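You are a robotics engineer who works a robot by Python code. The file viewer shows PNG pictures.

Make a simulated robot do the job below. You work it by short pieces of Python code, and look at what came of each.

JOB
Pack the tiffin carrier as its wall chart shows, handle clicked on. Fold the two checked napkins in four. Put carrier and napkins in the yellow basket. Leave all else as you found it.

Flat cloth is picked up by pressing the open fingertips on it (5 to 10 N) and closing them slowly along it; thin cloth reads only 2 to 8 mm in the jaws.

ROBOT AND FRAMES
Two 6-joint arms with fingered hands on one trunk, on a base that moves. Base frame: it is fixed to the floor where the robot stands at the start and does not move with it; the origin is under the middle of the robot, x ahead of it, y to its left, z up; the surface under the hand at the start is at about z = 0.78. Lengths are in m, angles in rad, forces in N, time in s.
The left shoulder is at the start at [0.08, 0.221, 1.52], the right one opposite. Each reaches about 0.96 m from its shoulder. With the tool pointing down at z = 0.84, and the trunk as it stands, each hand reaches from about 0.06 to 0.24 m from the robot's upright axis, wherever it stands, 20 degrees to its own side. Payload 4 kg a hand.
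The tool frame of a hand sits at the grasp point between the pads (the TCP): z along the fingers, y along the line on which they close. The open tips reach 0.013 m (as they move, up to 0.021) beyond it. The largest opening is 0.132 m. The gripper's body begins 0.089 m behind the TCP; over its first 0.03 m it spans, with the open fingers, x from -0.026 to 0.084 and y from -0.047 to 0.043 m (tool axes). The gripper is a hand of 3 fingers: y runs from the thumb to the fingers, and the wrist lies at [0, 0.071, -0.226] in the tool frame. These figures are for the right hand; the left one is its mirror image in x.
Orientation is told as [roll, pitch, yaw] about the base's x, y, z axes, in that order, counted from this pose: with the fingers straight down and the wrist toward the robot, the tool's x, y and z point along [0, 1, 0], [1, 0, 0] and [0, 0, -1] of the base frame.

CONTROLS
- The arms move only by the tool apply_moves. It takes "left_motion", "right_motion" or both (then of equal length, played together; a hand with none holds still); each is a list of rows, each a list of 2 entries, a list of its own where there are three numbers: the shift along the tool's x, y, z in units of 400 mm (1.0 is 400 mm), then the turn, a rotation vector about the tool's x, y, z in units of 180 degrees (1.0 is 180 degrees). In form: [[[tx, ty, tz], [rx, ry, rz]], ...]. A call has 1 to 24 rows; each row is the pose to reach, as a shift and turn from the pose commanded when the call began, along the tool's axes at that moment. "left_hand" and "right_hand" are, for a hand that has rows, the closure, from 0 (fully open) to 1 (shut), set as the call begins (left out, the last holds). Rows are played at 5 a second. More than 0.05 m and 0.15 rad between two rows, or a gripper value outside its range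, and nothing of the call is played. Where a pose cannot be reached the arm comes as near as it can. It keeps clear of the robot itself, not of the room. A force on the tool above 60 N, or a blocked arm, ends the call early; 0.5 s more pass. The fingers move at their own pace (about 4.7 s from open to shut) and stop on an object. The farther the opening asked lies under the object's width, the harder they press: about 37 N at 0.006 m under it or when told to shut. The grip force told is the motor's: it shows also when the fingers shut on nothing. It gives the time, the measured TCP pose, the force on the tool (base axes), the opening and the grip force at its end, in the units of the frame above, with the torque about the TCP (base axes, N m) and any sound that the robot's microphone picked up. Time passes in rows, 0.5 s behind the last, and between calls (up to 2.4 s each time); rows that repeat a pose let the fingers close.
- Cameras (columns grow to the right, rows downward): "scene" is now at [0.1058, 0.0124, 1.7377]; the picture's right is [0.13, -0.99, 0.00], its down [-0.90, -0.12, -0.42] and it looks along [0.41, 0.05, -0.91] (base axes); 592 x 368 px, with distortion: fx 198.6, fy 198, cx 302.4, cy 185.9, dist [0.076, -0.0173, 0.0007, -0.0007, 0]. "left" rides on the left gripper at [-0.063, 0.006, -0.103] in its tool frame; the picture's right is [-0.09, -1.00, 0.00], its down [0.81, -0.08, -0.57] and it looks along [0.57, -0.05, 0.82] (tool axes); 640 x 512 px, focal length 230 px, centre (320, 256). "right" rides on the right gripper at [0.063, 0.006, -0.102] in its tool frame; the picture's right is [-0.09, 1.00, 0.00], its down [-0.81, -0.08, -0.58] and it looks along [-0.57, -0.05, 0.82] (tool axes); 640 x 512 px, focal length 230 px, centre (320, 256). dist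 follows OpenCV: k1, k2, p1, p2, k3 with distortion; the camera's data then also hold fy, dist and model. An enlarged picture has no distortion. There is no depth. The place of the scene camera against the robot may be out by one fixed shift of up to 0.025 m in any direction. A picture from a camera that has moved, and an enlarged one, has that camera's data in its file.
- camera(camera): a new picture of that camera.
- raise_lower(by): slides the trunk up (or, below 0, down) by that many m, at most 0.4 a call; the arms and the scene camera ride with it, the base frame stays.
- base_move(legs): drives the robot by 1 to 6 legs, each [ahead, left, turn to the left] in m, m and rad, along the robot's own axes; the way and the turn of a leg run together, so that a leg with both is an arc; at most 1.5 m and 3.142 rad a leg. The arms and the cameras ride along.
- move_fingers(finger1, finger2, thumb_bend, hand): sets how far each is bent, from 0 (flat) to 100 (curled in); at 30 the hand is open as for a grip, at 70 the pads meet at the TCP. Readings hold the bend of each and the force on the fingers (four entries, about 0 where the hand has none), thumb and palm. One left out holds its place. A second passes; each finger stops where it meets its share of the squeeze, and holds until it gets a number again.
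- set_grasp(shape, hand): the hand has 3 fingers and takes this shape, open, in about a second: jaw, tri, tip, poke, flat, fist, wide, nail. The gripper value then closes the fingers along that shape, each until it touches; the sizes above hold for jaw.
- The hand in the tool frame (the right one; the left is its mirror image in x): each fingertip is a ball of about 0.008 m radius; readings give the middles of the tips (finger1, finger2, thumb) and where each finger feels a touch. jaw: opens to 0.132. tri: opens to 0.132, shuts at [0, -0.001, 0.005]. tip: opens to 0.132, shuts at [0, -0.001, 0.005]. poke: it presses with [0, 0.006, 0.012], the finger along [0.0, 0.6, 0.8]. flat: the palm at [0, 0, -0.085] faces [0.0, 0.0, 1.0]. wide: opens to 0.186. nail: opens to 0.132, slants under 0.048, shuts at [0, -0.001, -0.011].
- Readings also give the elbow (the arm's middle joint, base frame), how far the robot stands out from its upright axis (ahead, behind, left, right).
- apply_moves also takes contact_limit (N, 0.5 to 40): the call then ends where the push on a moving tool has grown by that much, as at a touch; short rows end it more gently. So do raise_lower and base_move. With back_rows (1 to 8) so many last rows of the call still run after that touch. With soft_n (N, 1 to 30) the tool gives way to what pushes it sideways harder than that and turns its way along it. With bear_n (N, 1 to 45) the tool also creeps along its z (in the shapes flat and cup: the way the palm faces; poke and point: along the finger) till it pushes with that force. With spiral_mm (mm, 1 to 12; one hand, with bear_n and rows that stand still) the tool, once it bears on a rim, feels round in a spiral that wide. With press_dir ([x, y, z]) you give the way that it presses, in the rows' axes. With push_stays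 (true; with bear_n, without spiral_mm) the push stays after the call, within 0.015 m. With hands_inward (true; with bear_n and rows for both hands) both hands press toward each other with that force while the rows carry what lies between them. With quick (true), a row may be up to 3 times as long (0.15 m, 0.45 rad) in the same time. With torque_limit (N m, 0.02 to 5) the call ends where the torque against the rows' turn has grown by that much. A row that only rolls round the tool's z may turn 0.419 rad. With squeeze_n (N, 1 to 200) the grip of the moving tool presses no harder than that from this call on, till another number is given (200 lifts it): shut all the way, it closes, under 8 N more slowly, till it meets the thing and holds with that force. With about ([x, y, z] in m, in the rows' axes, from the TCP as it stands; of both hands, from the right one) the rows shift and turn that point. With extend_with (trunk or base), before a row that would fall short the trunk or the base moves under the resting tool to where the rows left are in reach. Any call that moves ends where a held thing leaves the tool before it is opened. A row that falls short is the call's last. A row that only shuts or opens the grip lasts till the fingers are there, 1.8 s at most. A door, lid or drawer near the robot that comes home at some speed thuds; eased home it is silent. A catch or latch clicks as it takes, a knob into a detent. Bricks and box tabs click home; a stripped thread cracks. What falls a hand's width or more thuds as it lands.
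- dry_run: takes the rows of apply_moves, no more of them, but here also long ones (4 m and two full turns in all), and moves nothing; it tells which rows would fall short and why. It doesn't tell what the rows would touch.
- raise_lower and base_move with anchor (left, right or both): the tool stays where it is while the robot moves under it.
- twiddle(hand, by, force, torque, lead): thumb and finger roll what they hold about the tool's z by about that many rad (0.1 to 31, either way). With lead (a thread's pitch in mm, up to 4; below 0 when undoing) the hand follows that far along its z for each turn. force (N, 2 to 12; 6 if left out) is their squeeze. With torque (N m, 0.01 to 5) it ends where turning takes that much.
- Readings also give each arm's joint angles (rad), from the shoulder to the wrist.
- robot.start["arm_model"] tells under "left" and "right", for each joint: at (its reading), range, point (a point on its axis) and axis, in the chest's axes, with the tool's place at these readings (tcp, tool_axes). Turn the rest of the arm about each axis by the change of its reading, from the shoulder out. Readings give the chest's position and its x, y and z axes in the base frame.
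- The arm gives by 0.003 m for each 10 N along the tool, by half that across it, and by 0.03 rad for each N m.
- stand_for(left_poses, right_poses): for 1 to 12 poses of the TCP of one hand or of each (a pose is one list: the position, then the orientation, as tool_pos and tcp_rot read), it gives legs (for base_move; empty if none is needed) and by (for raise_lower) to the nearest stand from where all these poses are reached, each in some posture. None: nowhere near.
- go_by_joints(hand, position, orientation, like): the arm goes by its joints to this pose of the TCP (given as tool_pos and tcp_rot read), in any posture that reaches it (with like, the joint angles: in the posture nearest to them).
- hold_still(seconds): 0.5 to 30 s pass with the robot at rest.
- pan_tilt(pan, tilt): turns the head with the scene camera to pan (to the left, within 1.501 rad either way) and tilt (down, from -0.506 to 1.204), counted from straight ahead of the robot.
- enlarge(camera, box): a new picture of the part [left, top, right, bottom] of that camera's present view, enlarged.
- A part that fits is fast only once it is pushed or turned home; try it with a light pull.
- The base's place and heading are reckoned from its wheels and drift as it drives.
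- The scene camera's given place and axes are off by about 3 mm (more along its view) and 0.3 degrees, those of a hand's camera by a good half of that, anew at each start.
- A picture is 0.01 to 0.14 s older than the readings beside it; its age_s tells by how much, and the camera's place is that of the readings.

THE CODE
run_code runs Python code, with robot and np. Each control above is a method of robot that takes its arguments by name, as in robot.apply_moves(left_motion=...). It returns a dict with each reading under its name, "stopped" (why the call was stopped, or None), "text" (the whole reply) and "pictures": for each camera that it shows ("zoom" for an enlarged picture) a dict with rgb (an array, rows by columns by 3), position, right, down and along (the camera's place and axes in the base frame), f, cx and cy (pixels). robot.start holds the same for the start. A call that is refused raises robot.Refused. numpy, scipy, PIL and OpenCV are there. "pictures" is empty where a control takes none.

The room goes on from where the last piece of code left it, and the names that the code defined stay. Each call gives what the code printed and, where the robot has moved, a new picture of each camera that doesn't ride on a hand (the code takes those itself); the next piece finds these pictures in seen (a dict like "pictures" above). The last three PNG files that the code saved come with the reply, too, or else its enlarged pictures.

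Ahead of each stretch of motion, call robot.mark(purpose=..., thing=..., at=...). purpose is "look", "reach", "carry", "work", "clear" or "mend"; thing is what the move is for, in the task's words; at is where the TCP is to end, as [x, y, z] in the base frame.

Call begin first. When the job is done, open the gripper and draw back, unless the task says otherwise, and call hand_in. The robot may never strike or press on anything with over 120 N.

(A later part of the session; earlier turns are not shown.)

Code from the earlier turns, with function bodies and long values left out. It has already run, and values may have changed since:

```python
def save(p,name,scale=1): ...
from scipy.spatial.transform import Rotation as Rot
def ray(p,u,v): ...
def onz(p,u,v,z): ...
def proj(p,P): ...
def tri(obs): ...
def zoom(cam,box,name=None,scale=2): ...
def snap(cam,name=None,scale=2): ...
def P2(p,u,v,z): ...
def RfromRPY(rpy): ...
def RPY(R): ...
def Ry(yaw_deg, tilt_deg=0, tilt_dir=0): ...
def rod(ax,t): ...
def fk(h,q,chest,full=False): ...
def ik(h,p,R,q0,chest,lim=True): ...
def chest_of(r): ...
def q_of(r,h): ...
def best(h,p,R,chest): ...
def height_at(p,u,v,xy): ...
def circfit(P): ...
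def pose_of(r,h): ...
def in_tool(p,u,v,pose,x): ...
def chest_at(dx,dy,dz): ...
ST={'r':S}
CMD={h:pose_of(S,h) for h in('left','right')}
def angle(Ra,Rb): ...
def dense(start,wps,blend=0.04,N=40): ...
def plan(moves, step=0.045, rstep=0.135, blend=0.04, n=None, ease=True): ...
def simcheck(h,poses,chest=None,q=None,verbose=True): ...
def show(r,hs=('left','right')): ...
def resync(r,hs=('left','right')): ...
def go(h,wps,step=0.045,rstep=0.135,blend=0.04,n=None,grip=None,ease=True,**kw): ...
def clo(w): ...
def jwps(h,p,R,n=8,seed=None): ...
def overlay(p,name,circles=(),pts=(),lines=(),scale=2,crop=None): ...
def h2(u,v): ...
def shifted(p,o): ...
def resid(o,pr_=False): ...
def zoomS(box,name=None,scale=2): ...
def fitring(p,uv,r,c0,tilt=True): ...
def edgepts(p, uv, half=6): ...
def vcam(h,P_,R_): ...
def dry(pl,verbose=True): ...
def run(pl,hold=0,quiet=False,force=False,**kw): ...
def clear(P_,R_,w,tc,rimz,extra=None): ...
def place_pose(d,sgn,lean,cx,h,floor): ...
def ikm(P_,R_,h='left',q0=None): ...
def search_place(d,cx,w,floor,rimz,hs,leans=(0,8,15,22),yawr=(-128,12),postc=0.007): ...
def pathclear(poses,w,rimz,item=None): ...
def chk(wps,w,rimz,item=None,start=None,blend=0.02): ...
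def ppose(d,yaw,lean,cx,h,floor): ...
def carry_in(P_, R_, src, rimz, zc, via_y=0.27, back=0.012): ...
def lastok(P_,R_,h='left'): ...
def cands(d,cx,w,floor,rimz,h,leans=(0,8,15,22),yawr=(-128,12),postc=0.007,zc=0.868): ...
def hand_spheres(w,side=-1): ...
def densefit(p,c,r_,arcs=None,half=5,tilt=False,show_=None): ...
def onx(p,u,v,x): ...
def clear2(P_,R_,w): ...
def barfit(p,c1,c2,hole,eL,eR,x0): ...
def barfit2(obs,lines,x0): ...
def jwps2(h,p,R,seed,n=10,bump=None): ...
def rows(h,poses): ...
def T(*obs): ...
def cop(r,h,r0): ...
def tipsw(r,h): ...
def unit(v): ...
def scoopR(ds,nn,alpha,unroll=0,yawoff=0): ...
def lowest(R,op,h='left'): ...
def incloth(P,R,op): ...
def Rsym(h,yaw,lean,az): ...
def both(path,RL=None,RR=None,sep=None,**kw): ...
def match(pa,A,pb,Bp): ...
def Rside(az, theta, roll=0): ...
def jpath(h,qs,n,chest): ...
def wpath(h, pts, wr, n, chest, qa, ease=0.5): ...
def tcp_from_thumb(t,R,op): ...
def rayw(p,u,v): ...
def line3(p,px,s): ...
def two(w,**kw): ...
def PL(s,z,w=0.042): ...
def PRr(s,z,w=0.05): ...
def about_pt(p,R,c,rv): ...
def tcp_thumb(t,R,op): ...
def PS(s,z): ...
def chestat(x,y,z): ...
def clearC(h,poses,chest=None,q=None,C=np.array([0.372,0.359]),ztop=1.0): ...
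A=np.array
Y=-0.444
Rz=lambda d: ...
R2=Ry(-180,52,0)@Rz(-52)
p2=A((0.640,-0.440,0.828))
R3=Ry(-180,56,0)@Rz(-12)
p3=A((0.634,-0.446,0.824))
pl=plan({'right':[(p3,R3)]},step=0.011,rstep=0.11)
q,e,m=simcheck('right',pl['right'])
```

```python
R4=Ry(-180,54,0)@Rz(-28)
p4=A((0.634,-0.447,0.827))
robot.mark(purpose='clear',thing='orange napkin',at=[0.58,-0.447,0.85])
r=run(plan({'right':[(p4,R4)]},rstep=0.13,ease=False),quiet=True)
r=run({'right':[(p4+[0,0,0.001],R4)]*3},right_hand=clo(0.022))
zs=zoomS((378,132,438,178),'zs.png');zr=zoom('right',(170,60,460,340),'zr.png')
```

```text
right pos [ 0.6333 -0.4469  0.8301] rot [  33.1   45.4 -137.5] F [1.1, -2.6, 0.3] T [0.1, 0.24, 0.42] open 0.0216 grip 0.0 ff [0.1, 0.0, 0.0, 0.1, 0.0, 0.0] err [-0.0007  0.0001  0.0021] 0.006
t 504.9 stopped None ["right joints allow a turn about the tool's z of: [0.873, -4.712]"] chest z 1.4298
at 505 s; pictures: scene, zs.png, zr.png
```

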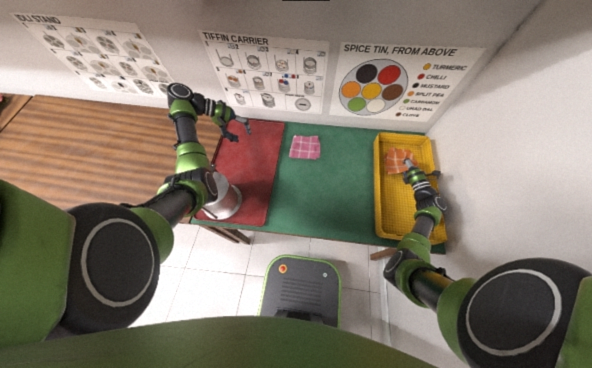

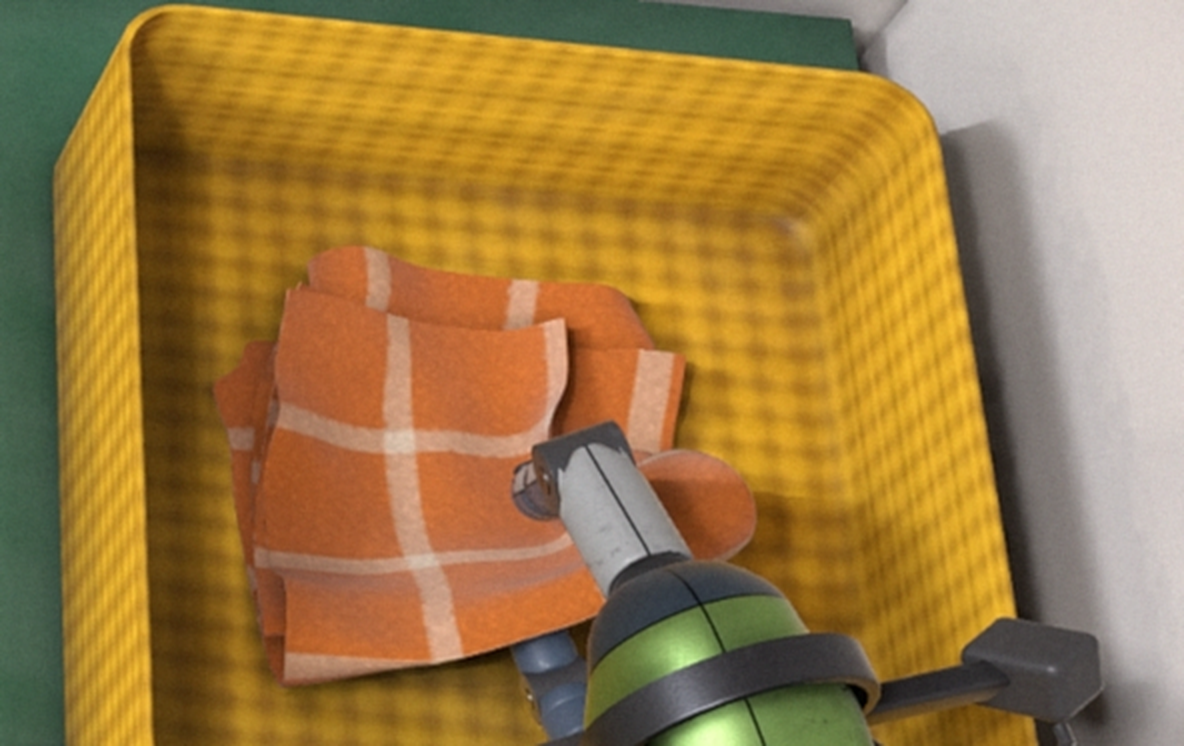

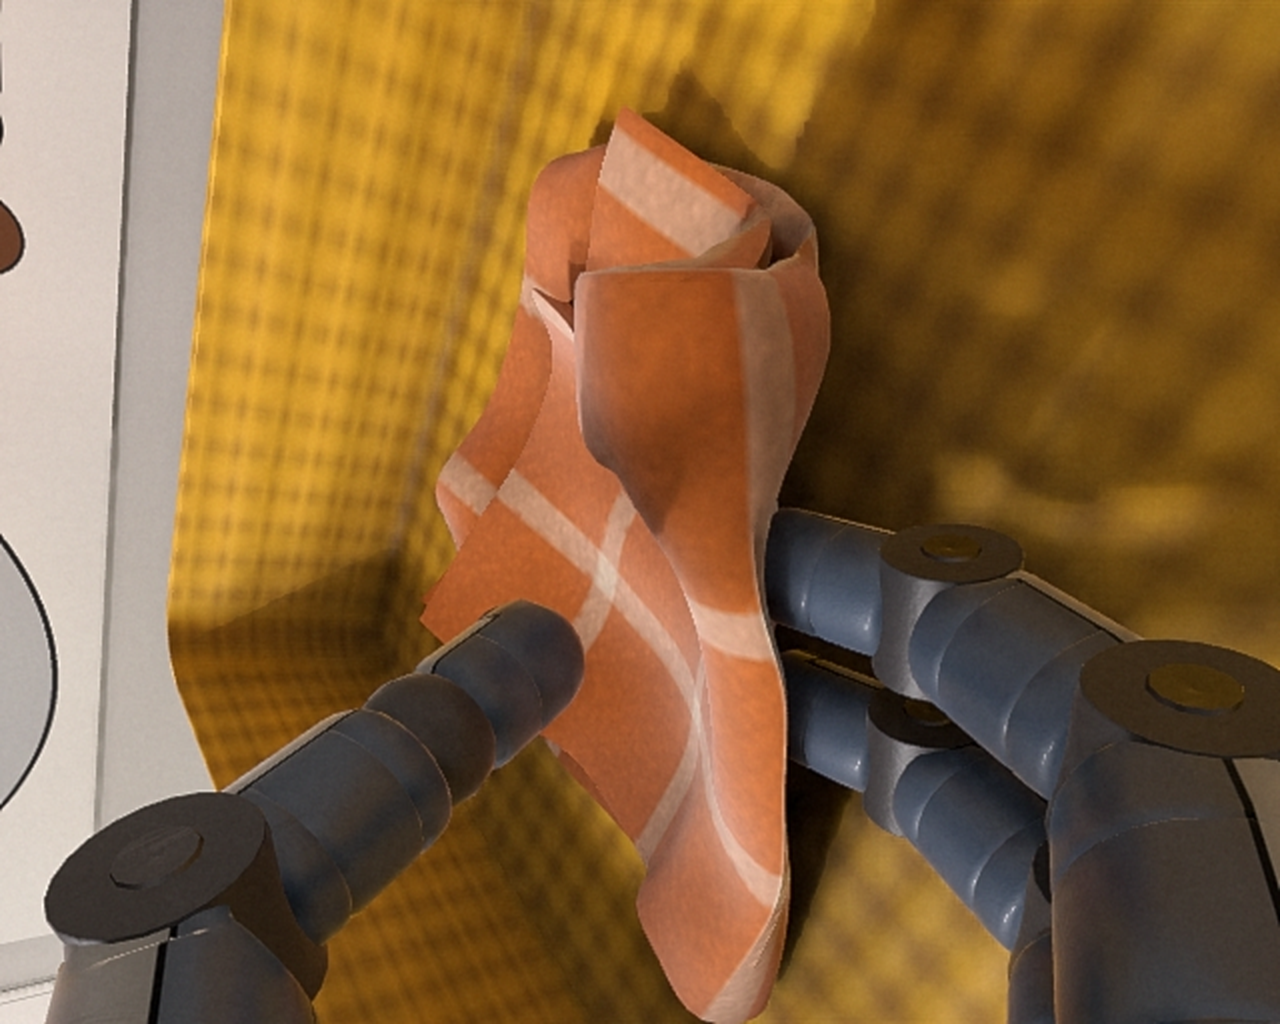

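```python
pl=plan({'right':[((0.605,-0.450,0.823),Ry(-180,48,0)@Rz(-22)),((0.575,-0.448,0.832),Ry(-180,44,0)@Rz(-22))]},step=0.012,rstep=0.1,blend=0.015)
q,e,m=simcheck('right',pl['right']);print(fk('right',q,chest_of(ST['r']),True)[2].round(3),{k:float(v) for k,v in lowest(Ry(-180,48,0)@Rz(-22),0.022,'right').items()})
r=run(pl)
zs=zoomS((378,132,438,178),'zs.png');zr=zoom('right',(170,60,460,340),'zr.png')
```

```text
right rows 7 err 0.0002 margin 1.02 jump 0.09 q [ 0.62 -0.    1.37  1.56 -0.85  1.16] worst [ 0.63 -0.45  0.83] [ 0.57  0.14  1.09  1.84 -0.91  0.77]
[[ 0.073 -0.264  1.533]
 [ 0.073 -0.264  1.43 ]
 [ 0.104 -0.285  1.055]
 [ 0.185 -0.343  0.995]
 [ 0.371 -0.474  0.949]
 [ 0.438 -0.458  0.939]] {'tip': -0.0296, 'dip': -0.0346, 'pip': -0.0302, 'thumb': 0.0013, 'tdip': 0.0217, 'tpip': 0.0492, 'cam': 0.0623}
right pos [ 0.5742 -0.4479  0.8342] rot [  20.3   40.2 -150.5] F [1.3, -2.4, 0.0] T [0.16, 0.23, 0.35] open 0.0205 grip 0.1 ff [0.1, 0.0, 0.0, 0.1, 0.0, 0.0] err [-0.0008  0.0001  0.0022] 0.006
t 506.9 stopped None ["right joints allow a turn about the tool's z of: [0.873, -5.061]"] chest z 1.4298
at 507 s; pictures: scene, zs.png, zr.png
```

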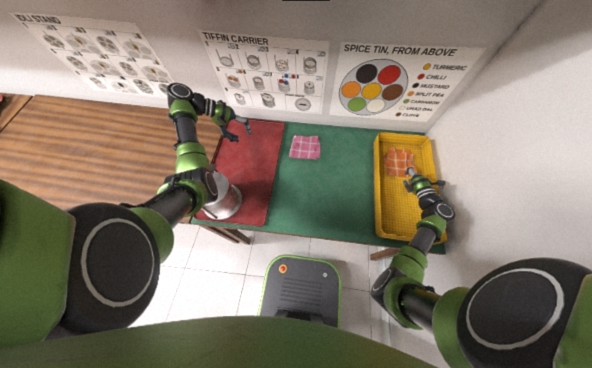

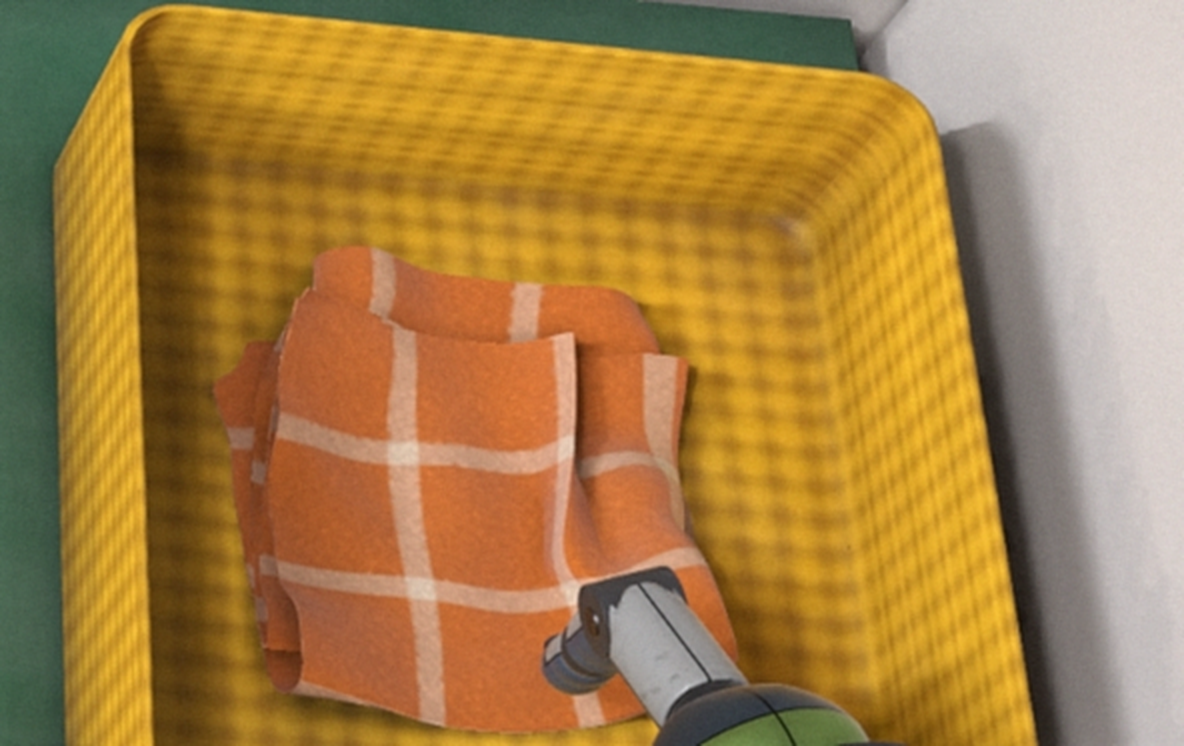

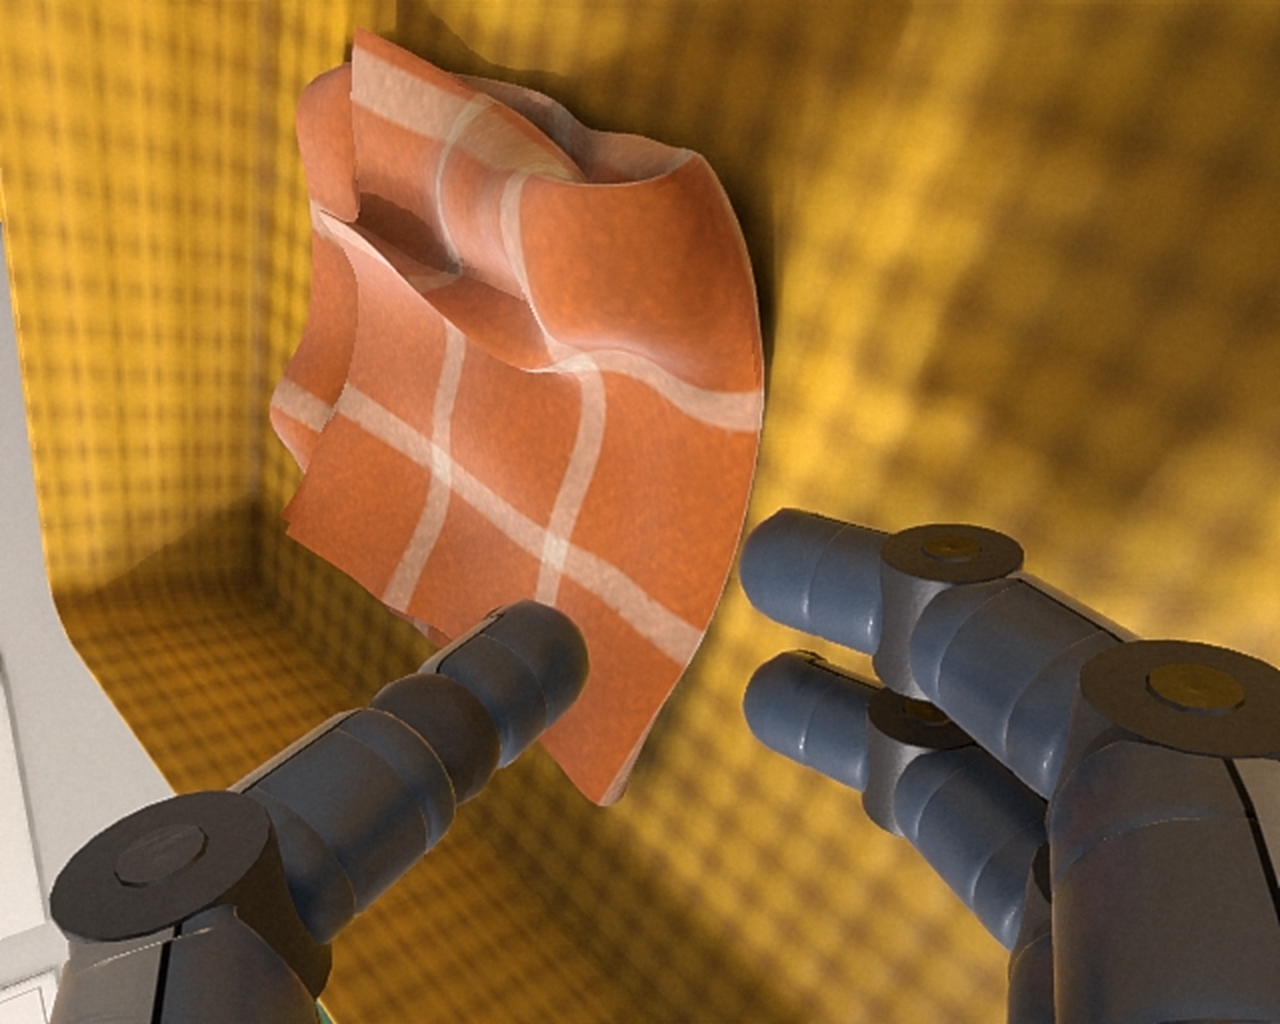

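```python
pts={'top corner':(303,291),'3rd corner':(320,255),'bot a':(246,343),'bot b':(215,385),'top crease corner':(689,358),'bot crease':(635,297),'spine L':(283,692),'spine mid':(450,730),'spine R':(735,680),'ridge':(573,333)}
for k,(u,v) in pts.items(): print(k,P2(zs,u,v,0.792).round(3))
print('top corner',T((zs,303,291),(zr,288,532)),'crease corner',T((zs,689,358),(zr,358,30)),'ridge',T((zs,573,333),(zr,315,205)),'cross',T((zs,403,453),(zr,440,460)),T((zs,420,590),(zr,553,552)),'spineL',T((zs,283,692),(zr,610,803)))
zs2=zoomS((384,144,408,162),'zs2.png')
```

```text
top corner [ 0.747 -0.394  0.792]
3rd corner [ 0.761 -0.4    0.792]
bot a [ 0.725 -0.376  0.792]
bot b [ 0.708 -0.366  0.792]
top crease corner [ 0.737 -0.511  0.792]
bot crease [ 0.758 -0.496  0.792]
spine L [ 0.602 -0.381  0.792]
spine mid [ 0.596 -0.429  0.792]
spine R [ 0.624 -0.513  0.792]
ridge [ 0.742 -0.476  0.792]
top corner (array([ 0.7322, -0.3858,  0.8083]), [0.0018, 0.0018]) crease corner (array([ 0.732 , -0.5067,  0.7977]), [0.0009, 0.0009]) ridge (array([ 0.7329, -0.4701,  0.8038]), [0.0001, 0.0001]) cross (array([ 0.6937, -0.4234,  0.7871]), [0.0002, 0.0002]) (array([ 0.6432, -0.424 ,  0.7904]), [0.0004, 0.0004]) spineL (array([ 0.6013, -0.3806,  0.7942]), [0.0002, 0.0002])
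at 507 s; pictures: zs2.png
```

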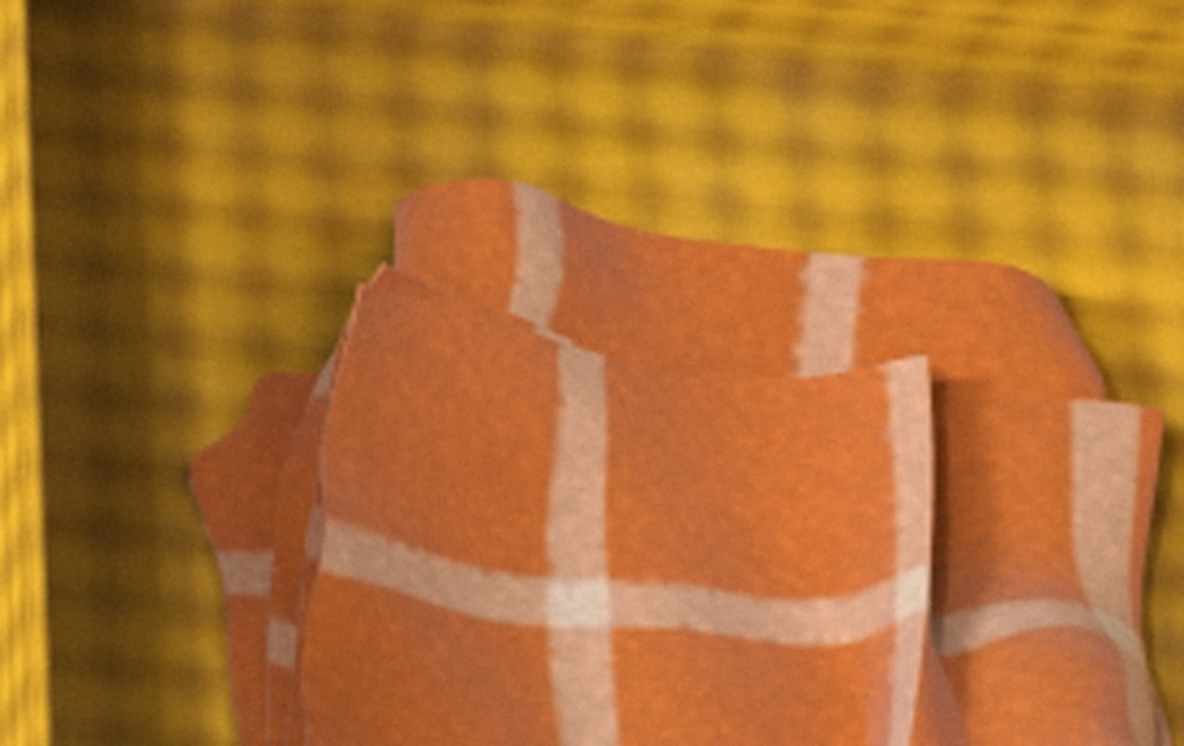

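```python
d=A([0.135,0.05,0]);ch=chest_of(ST['r']);ch2=(ch[0]+d,ch[1])
Rp=Ry(-90,10,-90)
pl=plan({'right':[((0.565,-0.41,0.92),Ry(-160,30,-5)),((0.59,0.025,0.90),Rp)]},blend=0.07)
q,e,m=simcheck('right',pl['right'])
simcheck('right',[(A((0.73,0.085,0.83)),Rp),(A((0.73,0.085,0.796)),Rp),(A((0.76,0.085,0.796)),Ry(-110,10,-90))],ch2,q)
qL=q_of(ST['r'],'left');print([clearC('left',[(CMD['left'][0]+d*t,CMD['left'][1])],(ch[0]+d*t,ch[1]),qL) for t in (0,0.3,0.6,1)],'cam x',(CMD['left'][0]+d+CMD['left'][1]@[-0.084,0,-0.1]).round(3))
robot.mark(purpose='reach',thing='pink napkin',at=[0.725,0.075,0.90])
r=run(pl,right_hand=clo(0.045))
zs=zoomS((378,135,438,181),'zs.png')
r=robot.base_move(legs=[[0.135,0.05,0]]);resync(r);show(r);print(r['robot x, y, heading'])
pR=snap('right','r.png');pL=snap('left','l.png')
```

```text
right rows 14 err 0.0001 margin 0.56 jump 0.38 q [-0.46  0.57  1.11  0.47 -1.45  2.03] worst [0.59 0.02 0.9 ] [-0.46  0.57  1.11  0.47 -1.45  2.03]
right rows 3 err 0.0000 margin 0.41 jump 0.33 q [-0.48  0.76  0.45  0.44 -0.82  2.14] worst [0.76 0.08 0.8 ] [-0.48  0.76  0.45  0.44 -0.82  2.14]
[np.float64(0.114), np.float64(0.114), np.float64(0.115), np.float64(0.128)] cam x [0.839 0.404 1.032]
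right pos [0.5885 0.0256 0.9008] rot [  0.  -10.3 -90. ] F [-0.5, -0.1, -0.2] T [0.02, -0.05, 0.03] open 0.0434 grip 0.0 ff [0.0, 0.0, 0.1, 0.0, 0.1, 0.0] err [-0.0015  0.0006  0.0008] 0.005
t 510.5 stopped None ["right joints allow a turn about the tool's z of: [0.873, -1.222]"] chest z 1.4298
left pos [0.7649 0.3407 0.9487] rot [  7.6  20.6 111.5] F [1.2, 0.3, -0.8] T [-0.1, 0.15, -0.07] open 0.0442 grip 0.0 ff [0.0, 0.0, 0.0, 0.0, 0.0, 0.0] err [0. 0. 0.] 0.000
right pos [0.729  0.0771 0.8996] rot [ -0.2 -10.3 -90.1] F [-0.3, 0.3, 0.0] T [-0.03, -0.03, 0.04] open 0.0434 grip 0.0 ff [0.1, 0.1, 0.0, 0.0, 0.1, 0.1] err [0. 0. 0.] 0.000
t 511.8 stopped None [] chest z 1.4298
[0.1302, 0.0119, -0.005]
at 512 s; pictures: scene, zs.png, r.png, l.png
```

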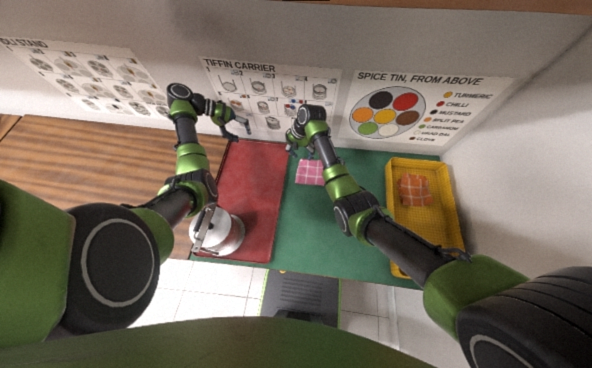

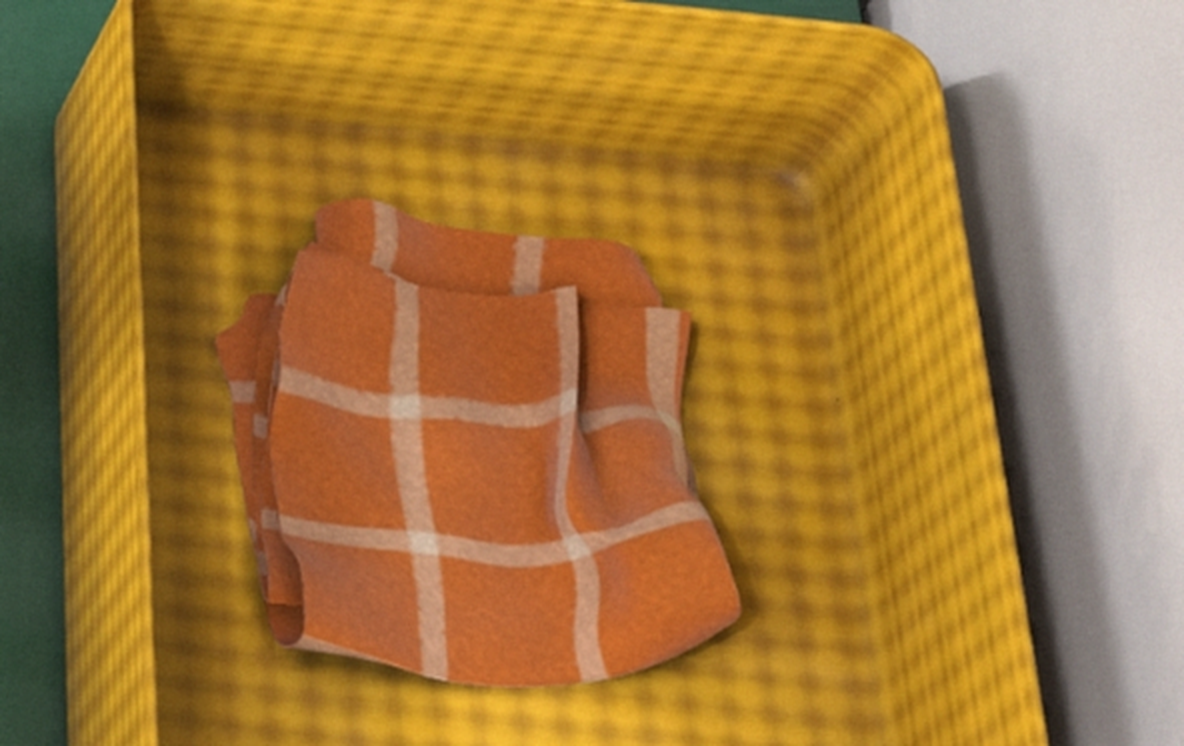

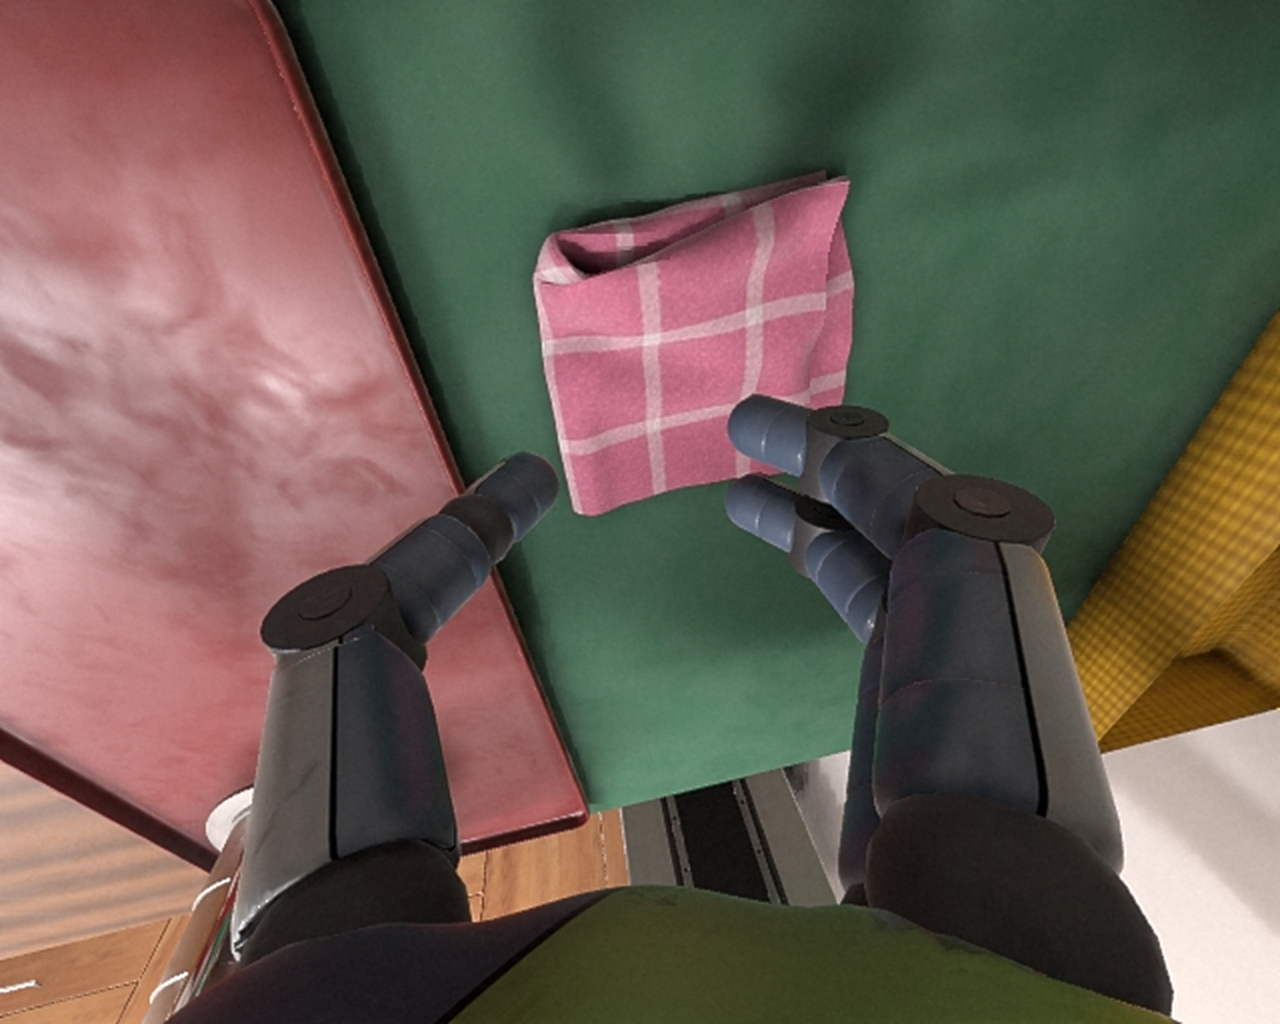

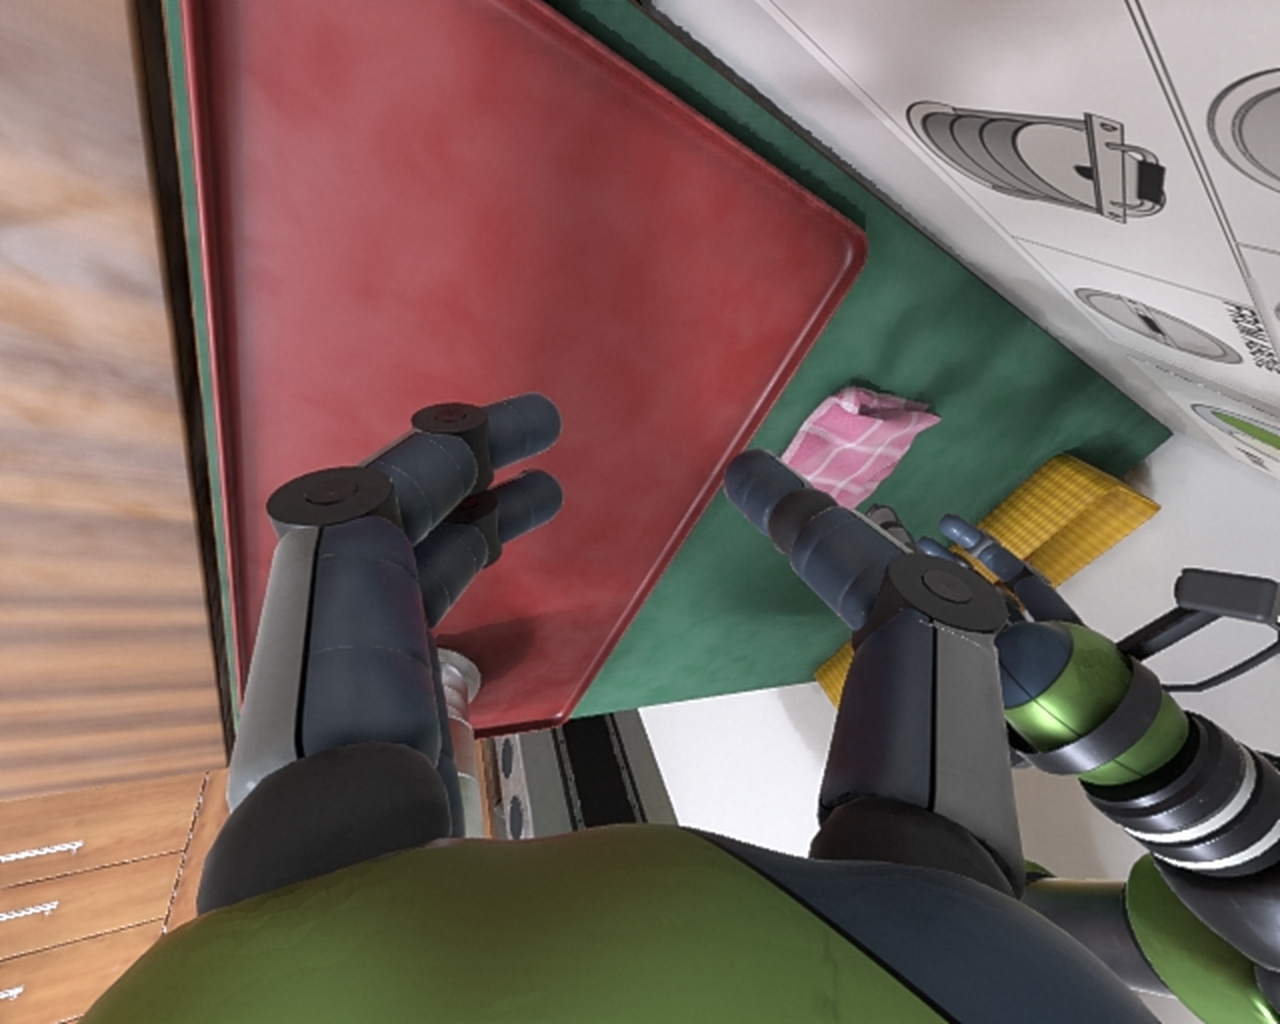

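```python
zr=zoom('right',(250,75,440,270),'zr.png');zl=zoom('left',(380,180,480,260),'zl.png');zs=zoomS((285,150,335,190),'zs.png')
```

```text
at 512 s; pictures: zr.png, zl.png, zs.png
```

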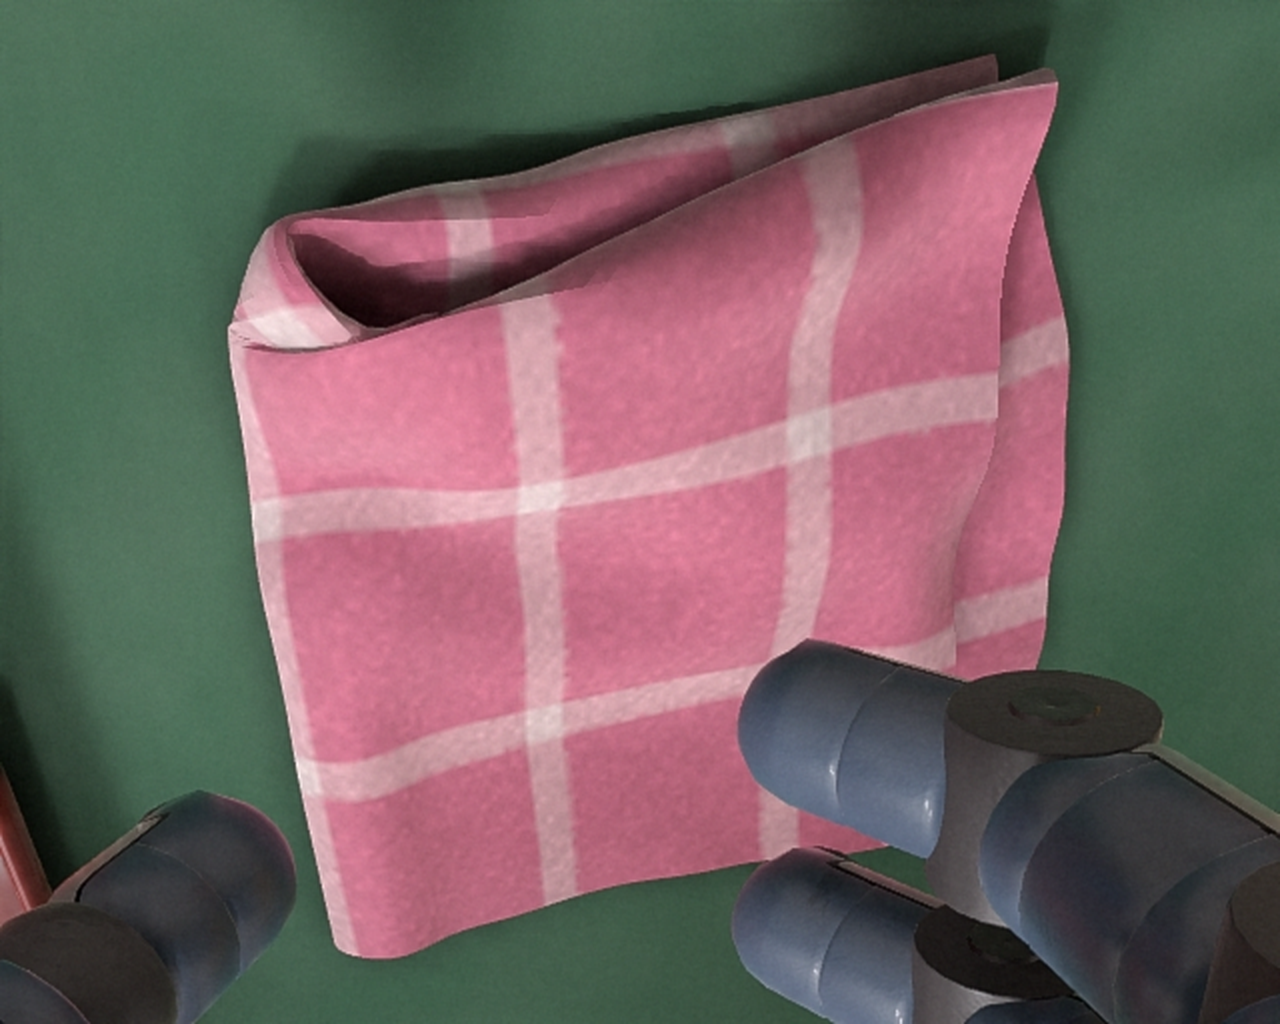

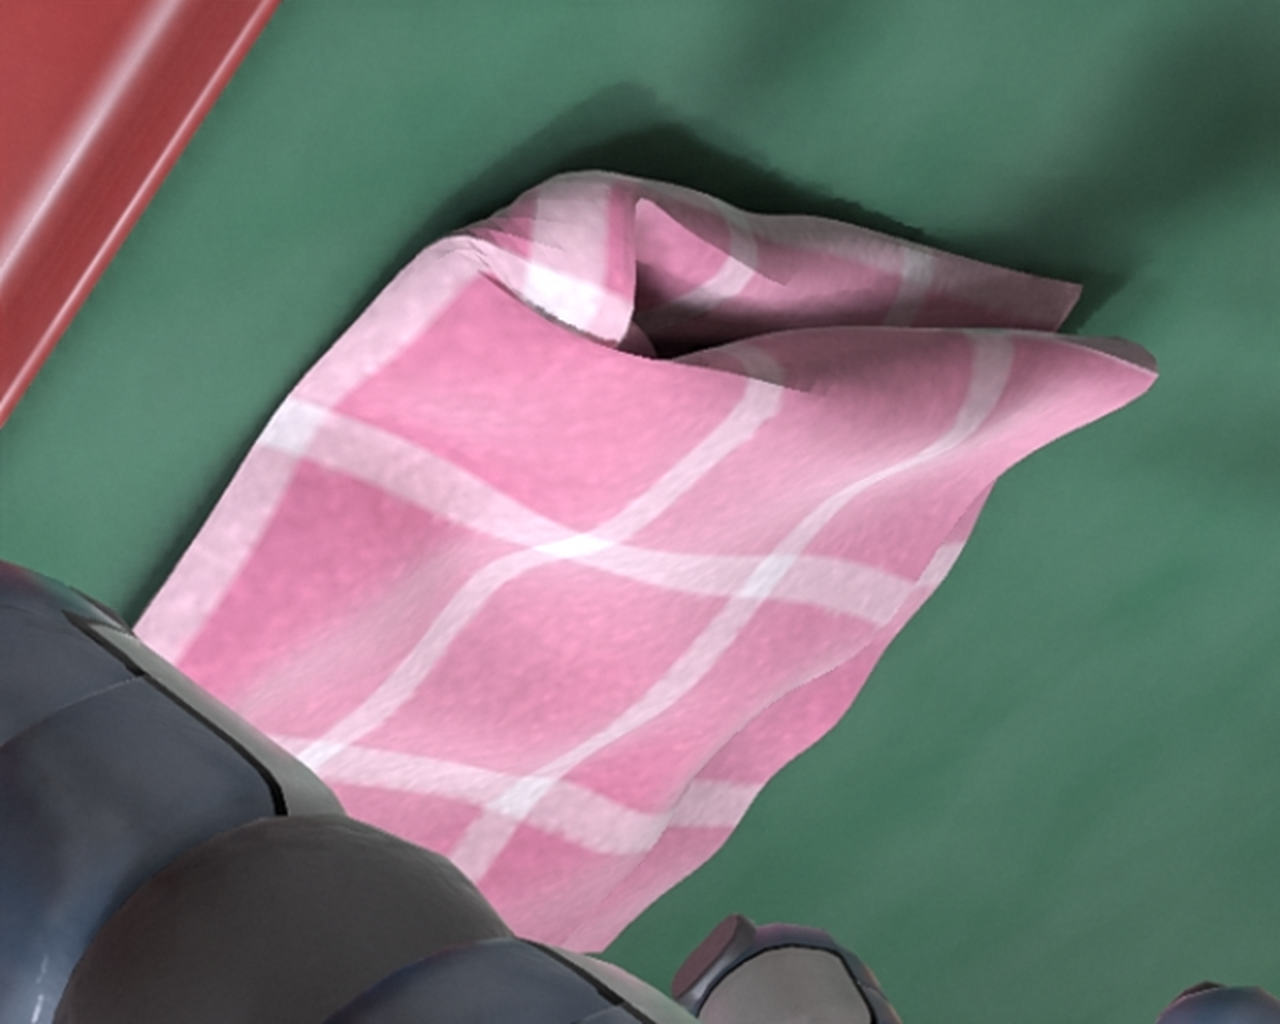

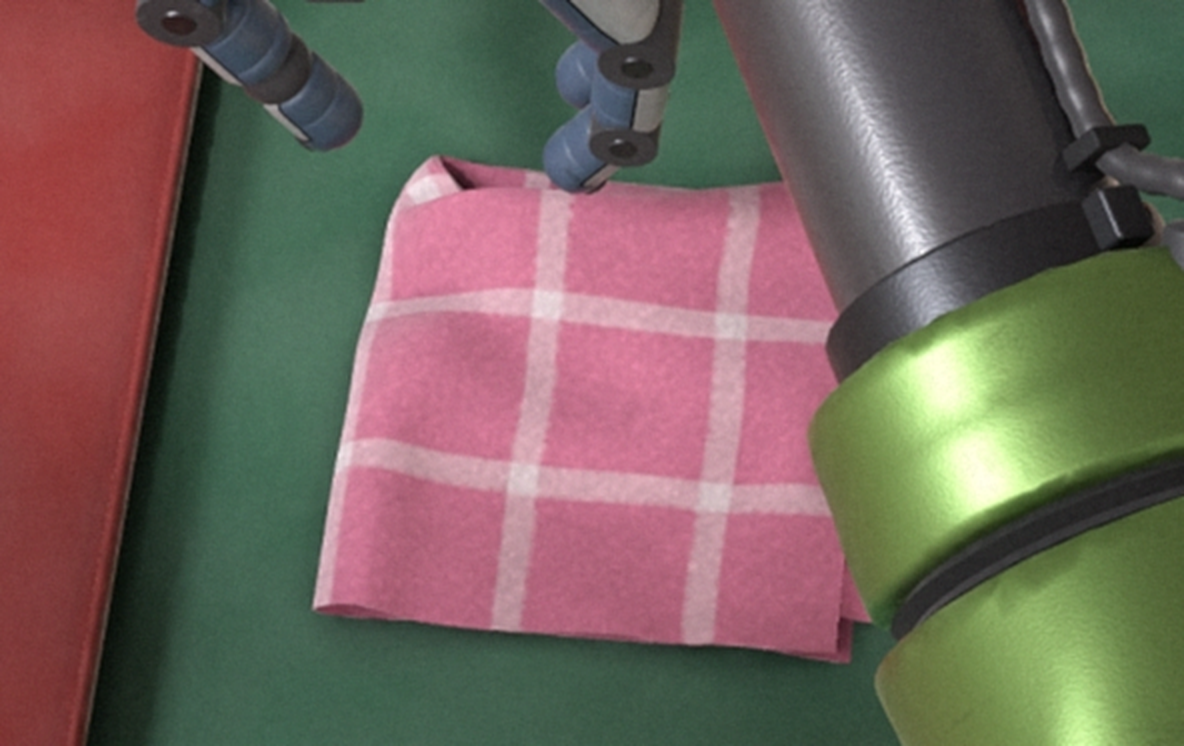

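```python
print('spine far x',T((zr,265,522),(zl,290,425),(zs,376,310)))
print('spine near x',T((zr,308,780),(zs,345,458)))
print('B far',T((zr,540,497),(zl,572,545),(zs,547,305)),'B near',T((zr,545,722),(zs,522,480)))
print('near end',T((zr,338,948),(zs,315,609)),'far end',T((zr,232,330),(zl,450,238)),'centre',T((zr,285,220),(zs,435,157)))
for z in (0.784,0.788): print(z,[P2(zr,u,v,z).round(4) for u,v in [(238,400),(252,522),(270,640),(296,780)]],[P2(zl,u,v,z).round(4) for u,v in [(350,325),(275,415),(160,595)]])
print('tray edge',[P2(zr,u,v,0.797).round(4) for u,v in [(0,765),(50,895)]])
```

```text
spine far x (array([0.7366, 0.0982, 0.7837]), [0.001, 0.0007, 0.0005])
spine near x (array([0.6892, 0.0996, 0.7899]), [0.0, 0.0])
B far (array([0.7373, 0.0525, 0.7963]), [0.001, 0.0007, 0.0005]) B near (array([0.6911, 0.0531, 0.7859]), [0.0007, 0.0007])
near end (array([0.6474, 0.1012, 0.786 ]), [0.0002, 0.0002]) far end (array([0.7657, 0.0969, 0.7847]), [0.0001, 0.0001]) centre (array([0.7798, 0.087 , 0.7944]), [0.0012, 0.0012])
0.784 [array([0.7554, 0.0982, 0.784 ]), array([0.7361, 0.1001, 0.784 ]), array([0.7151, 0.1013, 0.784 ]), array([0.6867, 0.1022, 0.784 ])] [array([0.7516, 0.1016, 0.784 ]), array([0.7379, 0.103 , 0.784 ]), array([0.7104, 0.1002, 0.784 ])]
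0.788 [array([0.7561, 0.098 , 0.788 ]), array([0.7371, 0.0999, 0.788 ]), array([0.7165, 0.1011, 0.788 ]), array([0.6887, 0.1019, 0.788 ])] [array([0.7527, 0.1064, 0.788 ]), array([0.7393, 0.1078, 0.788 ]), array([0.7122, 0.1051, 0.788 ])]
tray edge [array([0.7051, 0.1508, 0.797 ]), array([0.678 , 0.1505, 0.797 ])]
at 512 s; pictures: none, as the robot has not moved
```

```python
Rp=Ry(-90,4,-90);op=0.040
th=A([0.700,0.1155,0.7895]);p0=tcp_thumb(th,Rp,op);print(p0,p0+Rp@[0,op/2+0.0085,0.005])
robot.mark(purpose='reach',thing='pink napkin',at=list(p0.round(3)))
r=go('right',[(p0+[0,0,0.018],Rp)],step=0.03,grip=clo(op),quiet=True)
r=go('right',[(p0+[0,0,-0.003],Rp)],step=0.005,ease=False,contact_limit=4.5)
print([t.round(4) for t in tipsw(r,'right')])
zr=zoom('right',(220,120,440,330),'zr.png');zl=zoom('left',(370,180,490,276),'zl.png')
```

```text
[0.7    0.0874 0.7956] [0.7    0.0586 0.7926]
right pos [0.6978 0.0877 0.796 ] rot [  0.1  -3.9 -90.1] F [-0.6, -0.2, 4.2] T [0.14, 0.04, 0.04] open 0.0398 grip 0.0 ff [0.0, 0.0, 0.0, 0.0, 3.7, 0.0] err [-0.0022  0.0003  0.0034] 0.003
t 515.0 stopped None ["right joints allow a turn about the tool's z of: [0.873, -0.698]"] chest z 1.4299
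[array([0.7093, 0.0593, 0.7934]), array([0.6858, 0.0608, 0.7927]), array([0.6975, 0.1158, 0.791 ])]
at 515 s; pictures: scene, zr.png, zl.png
```

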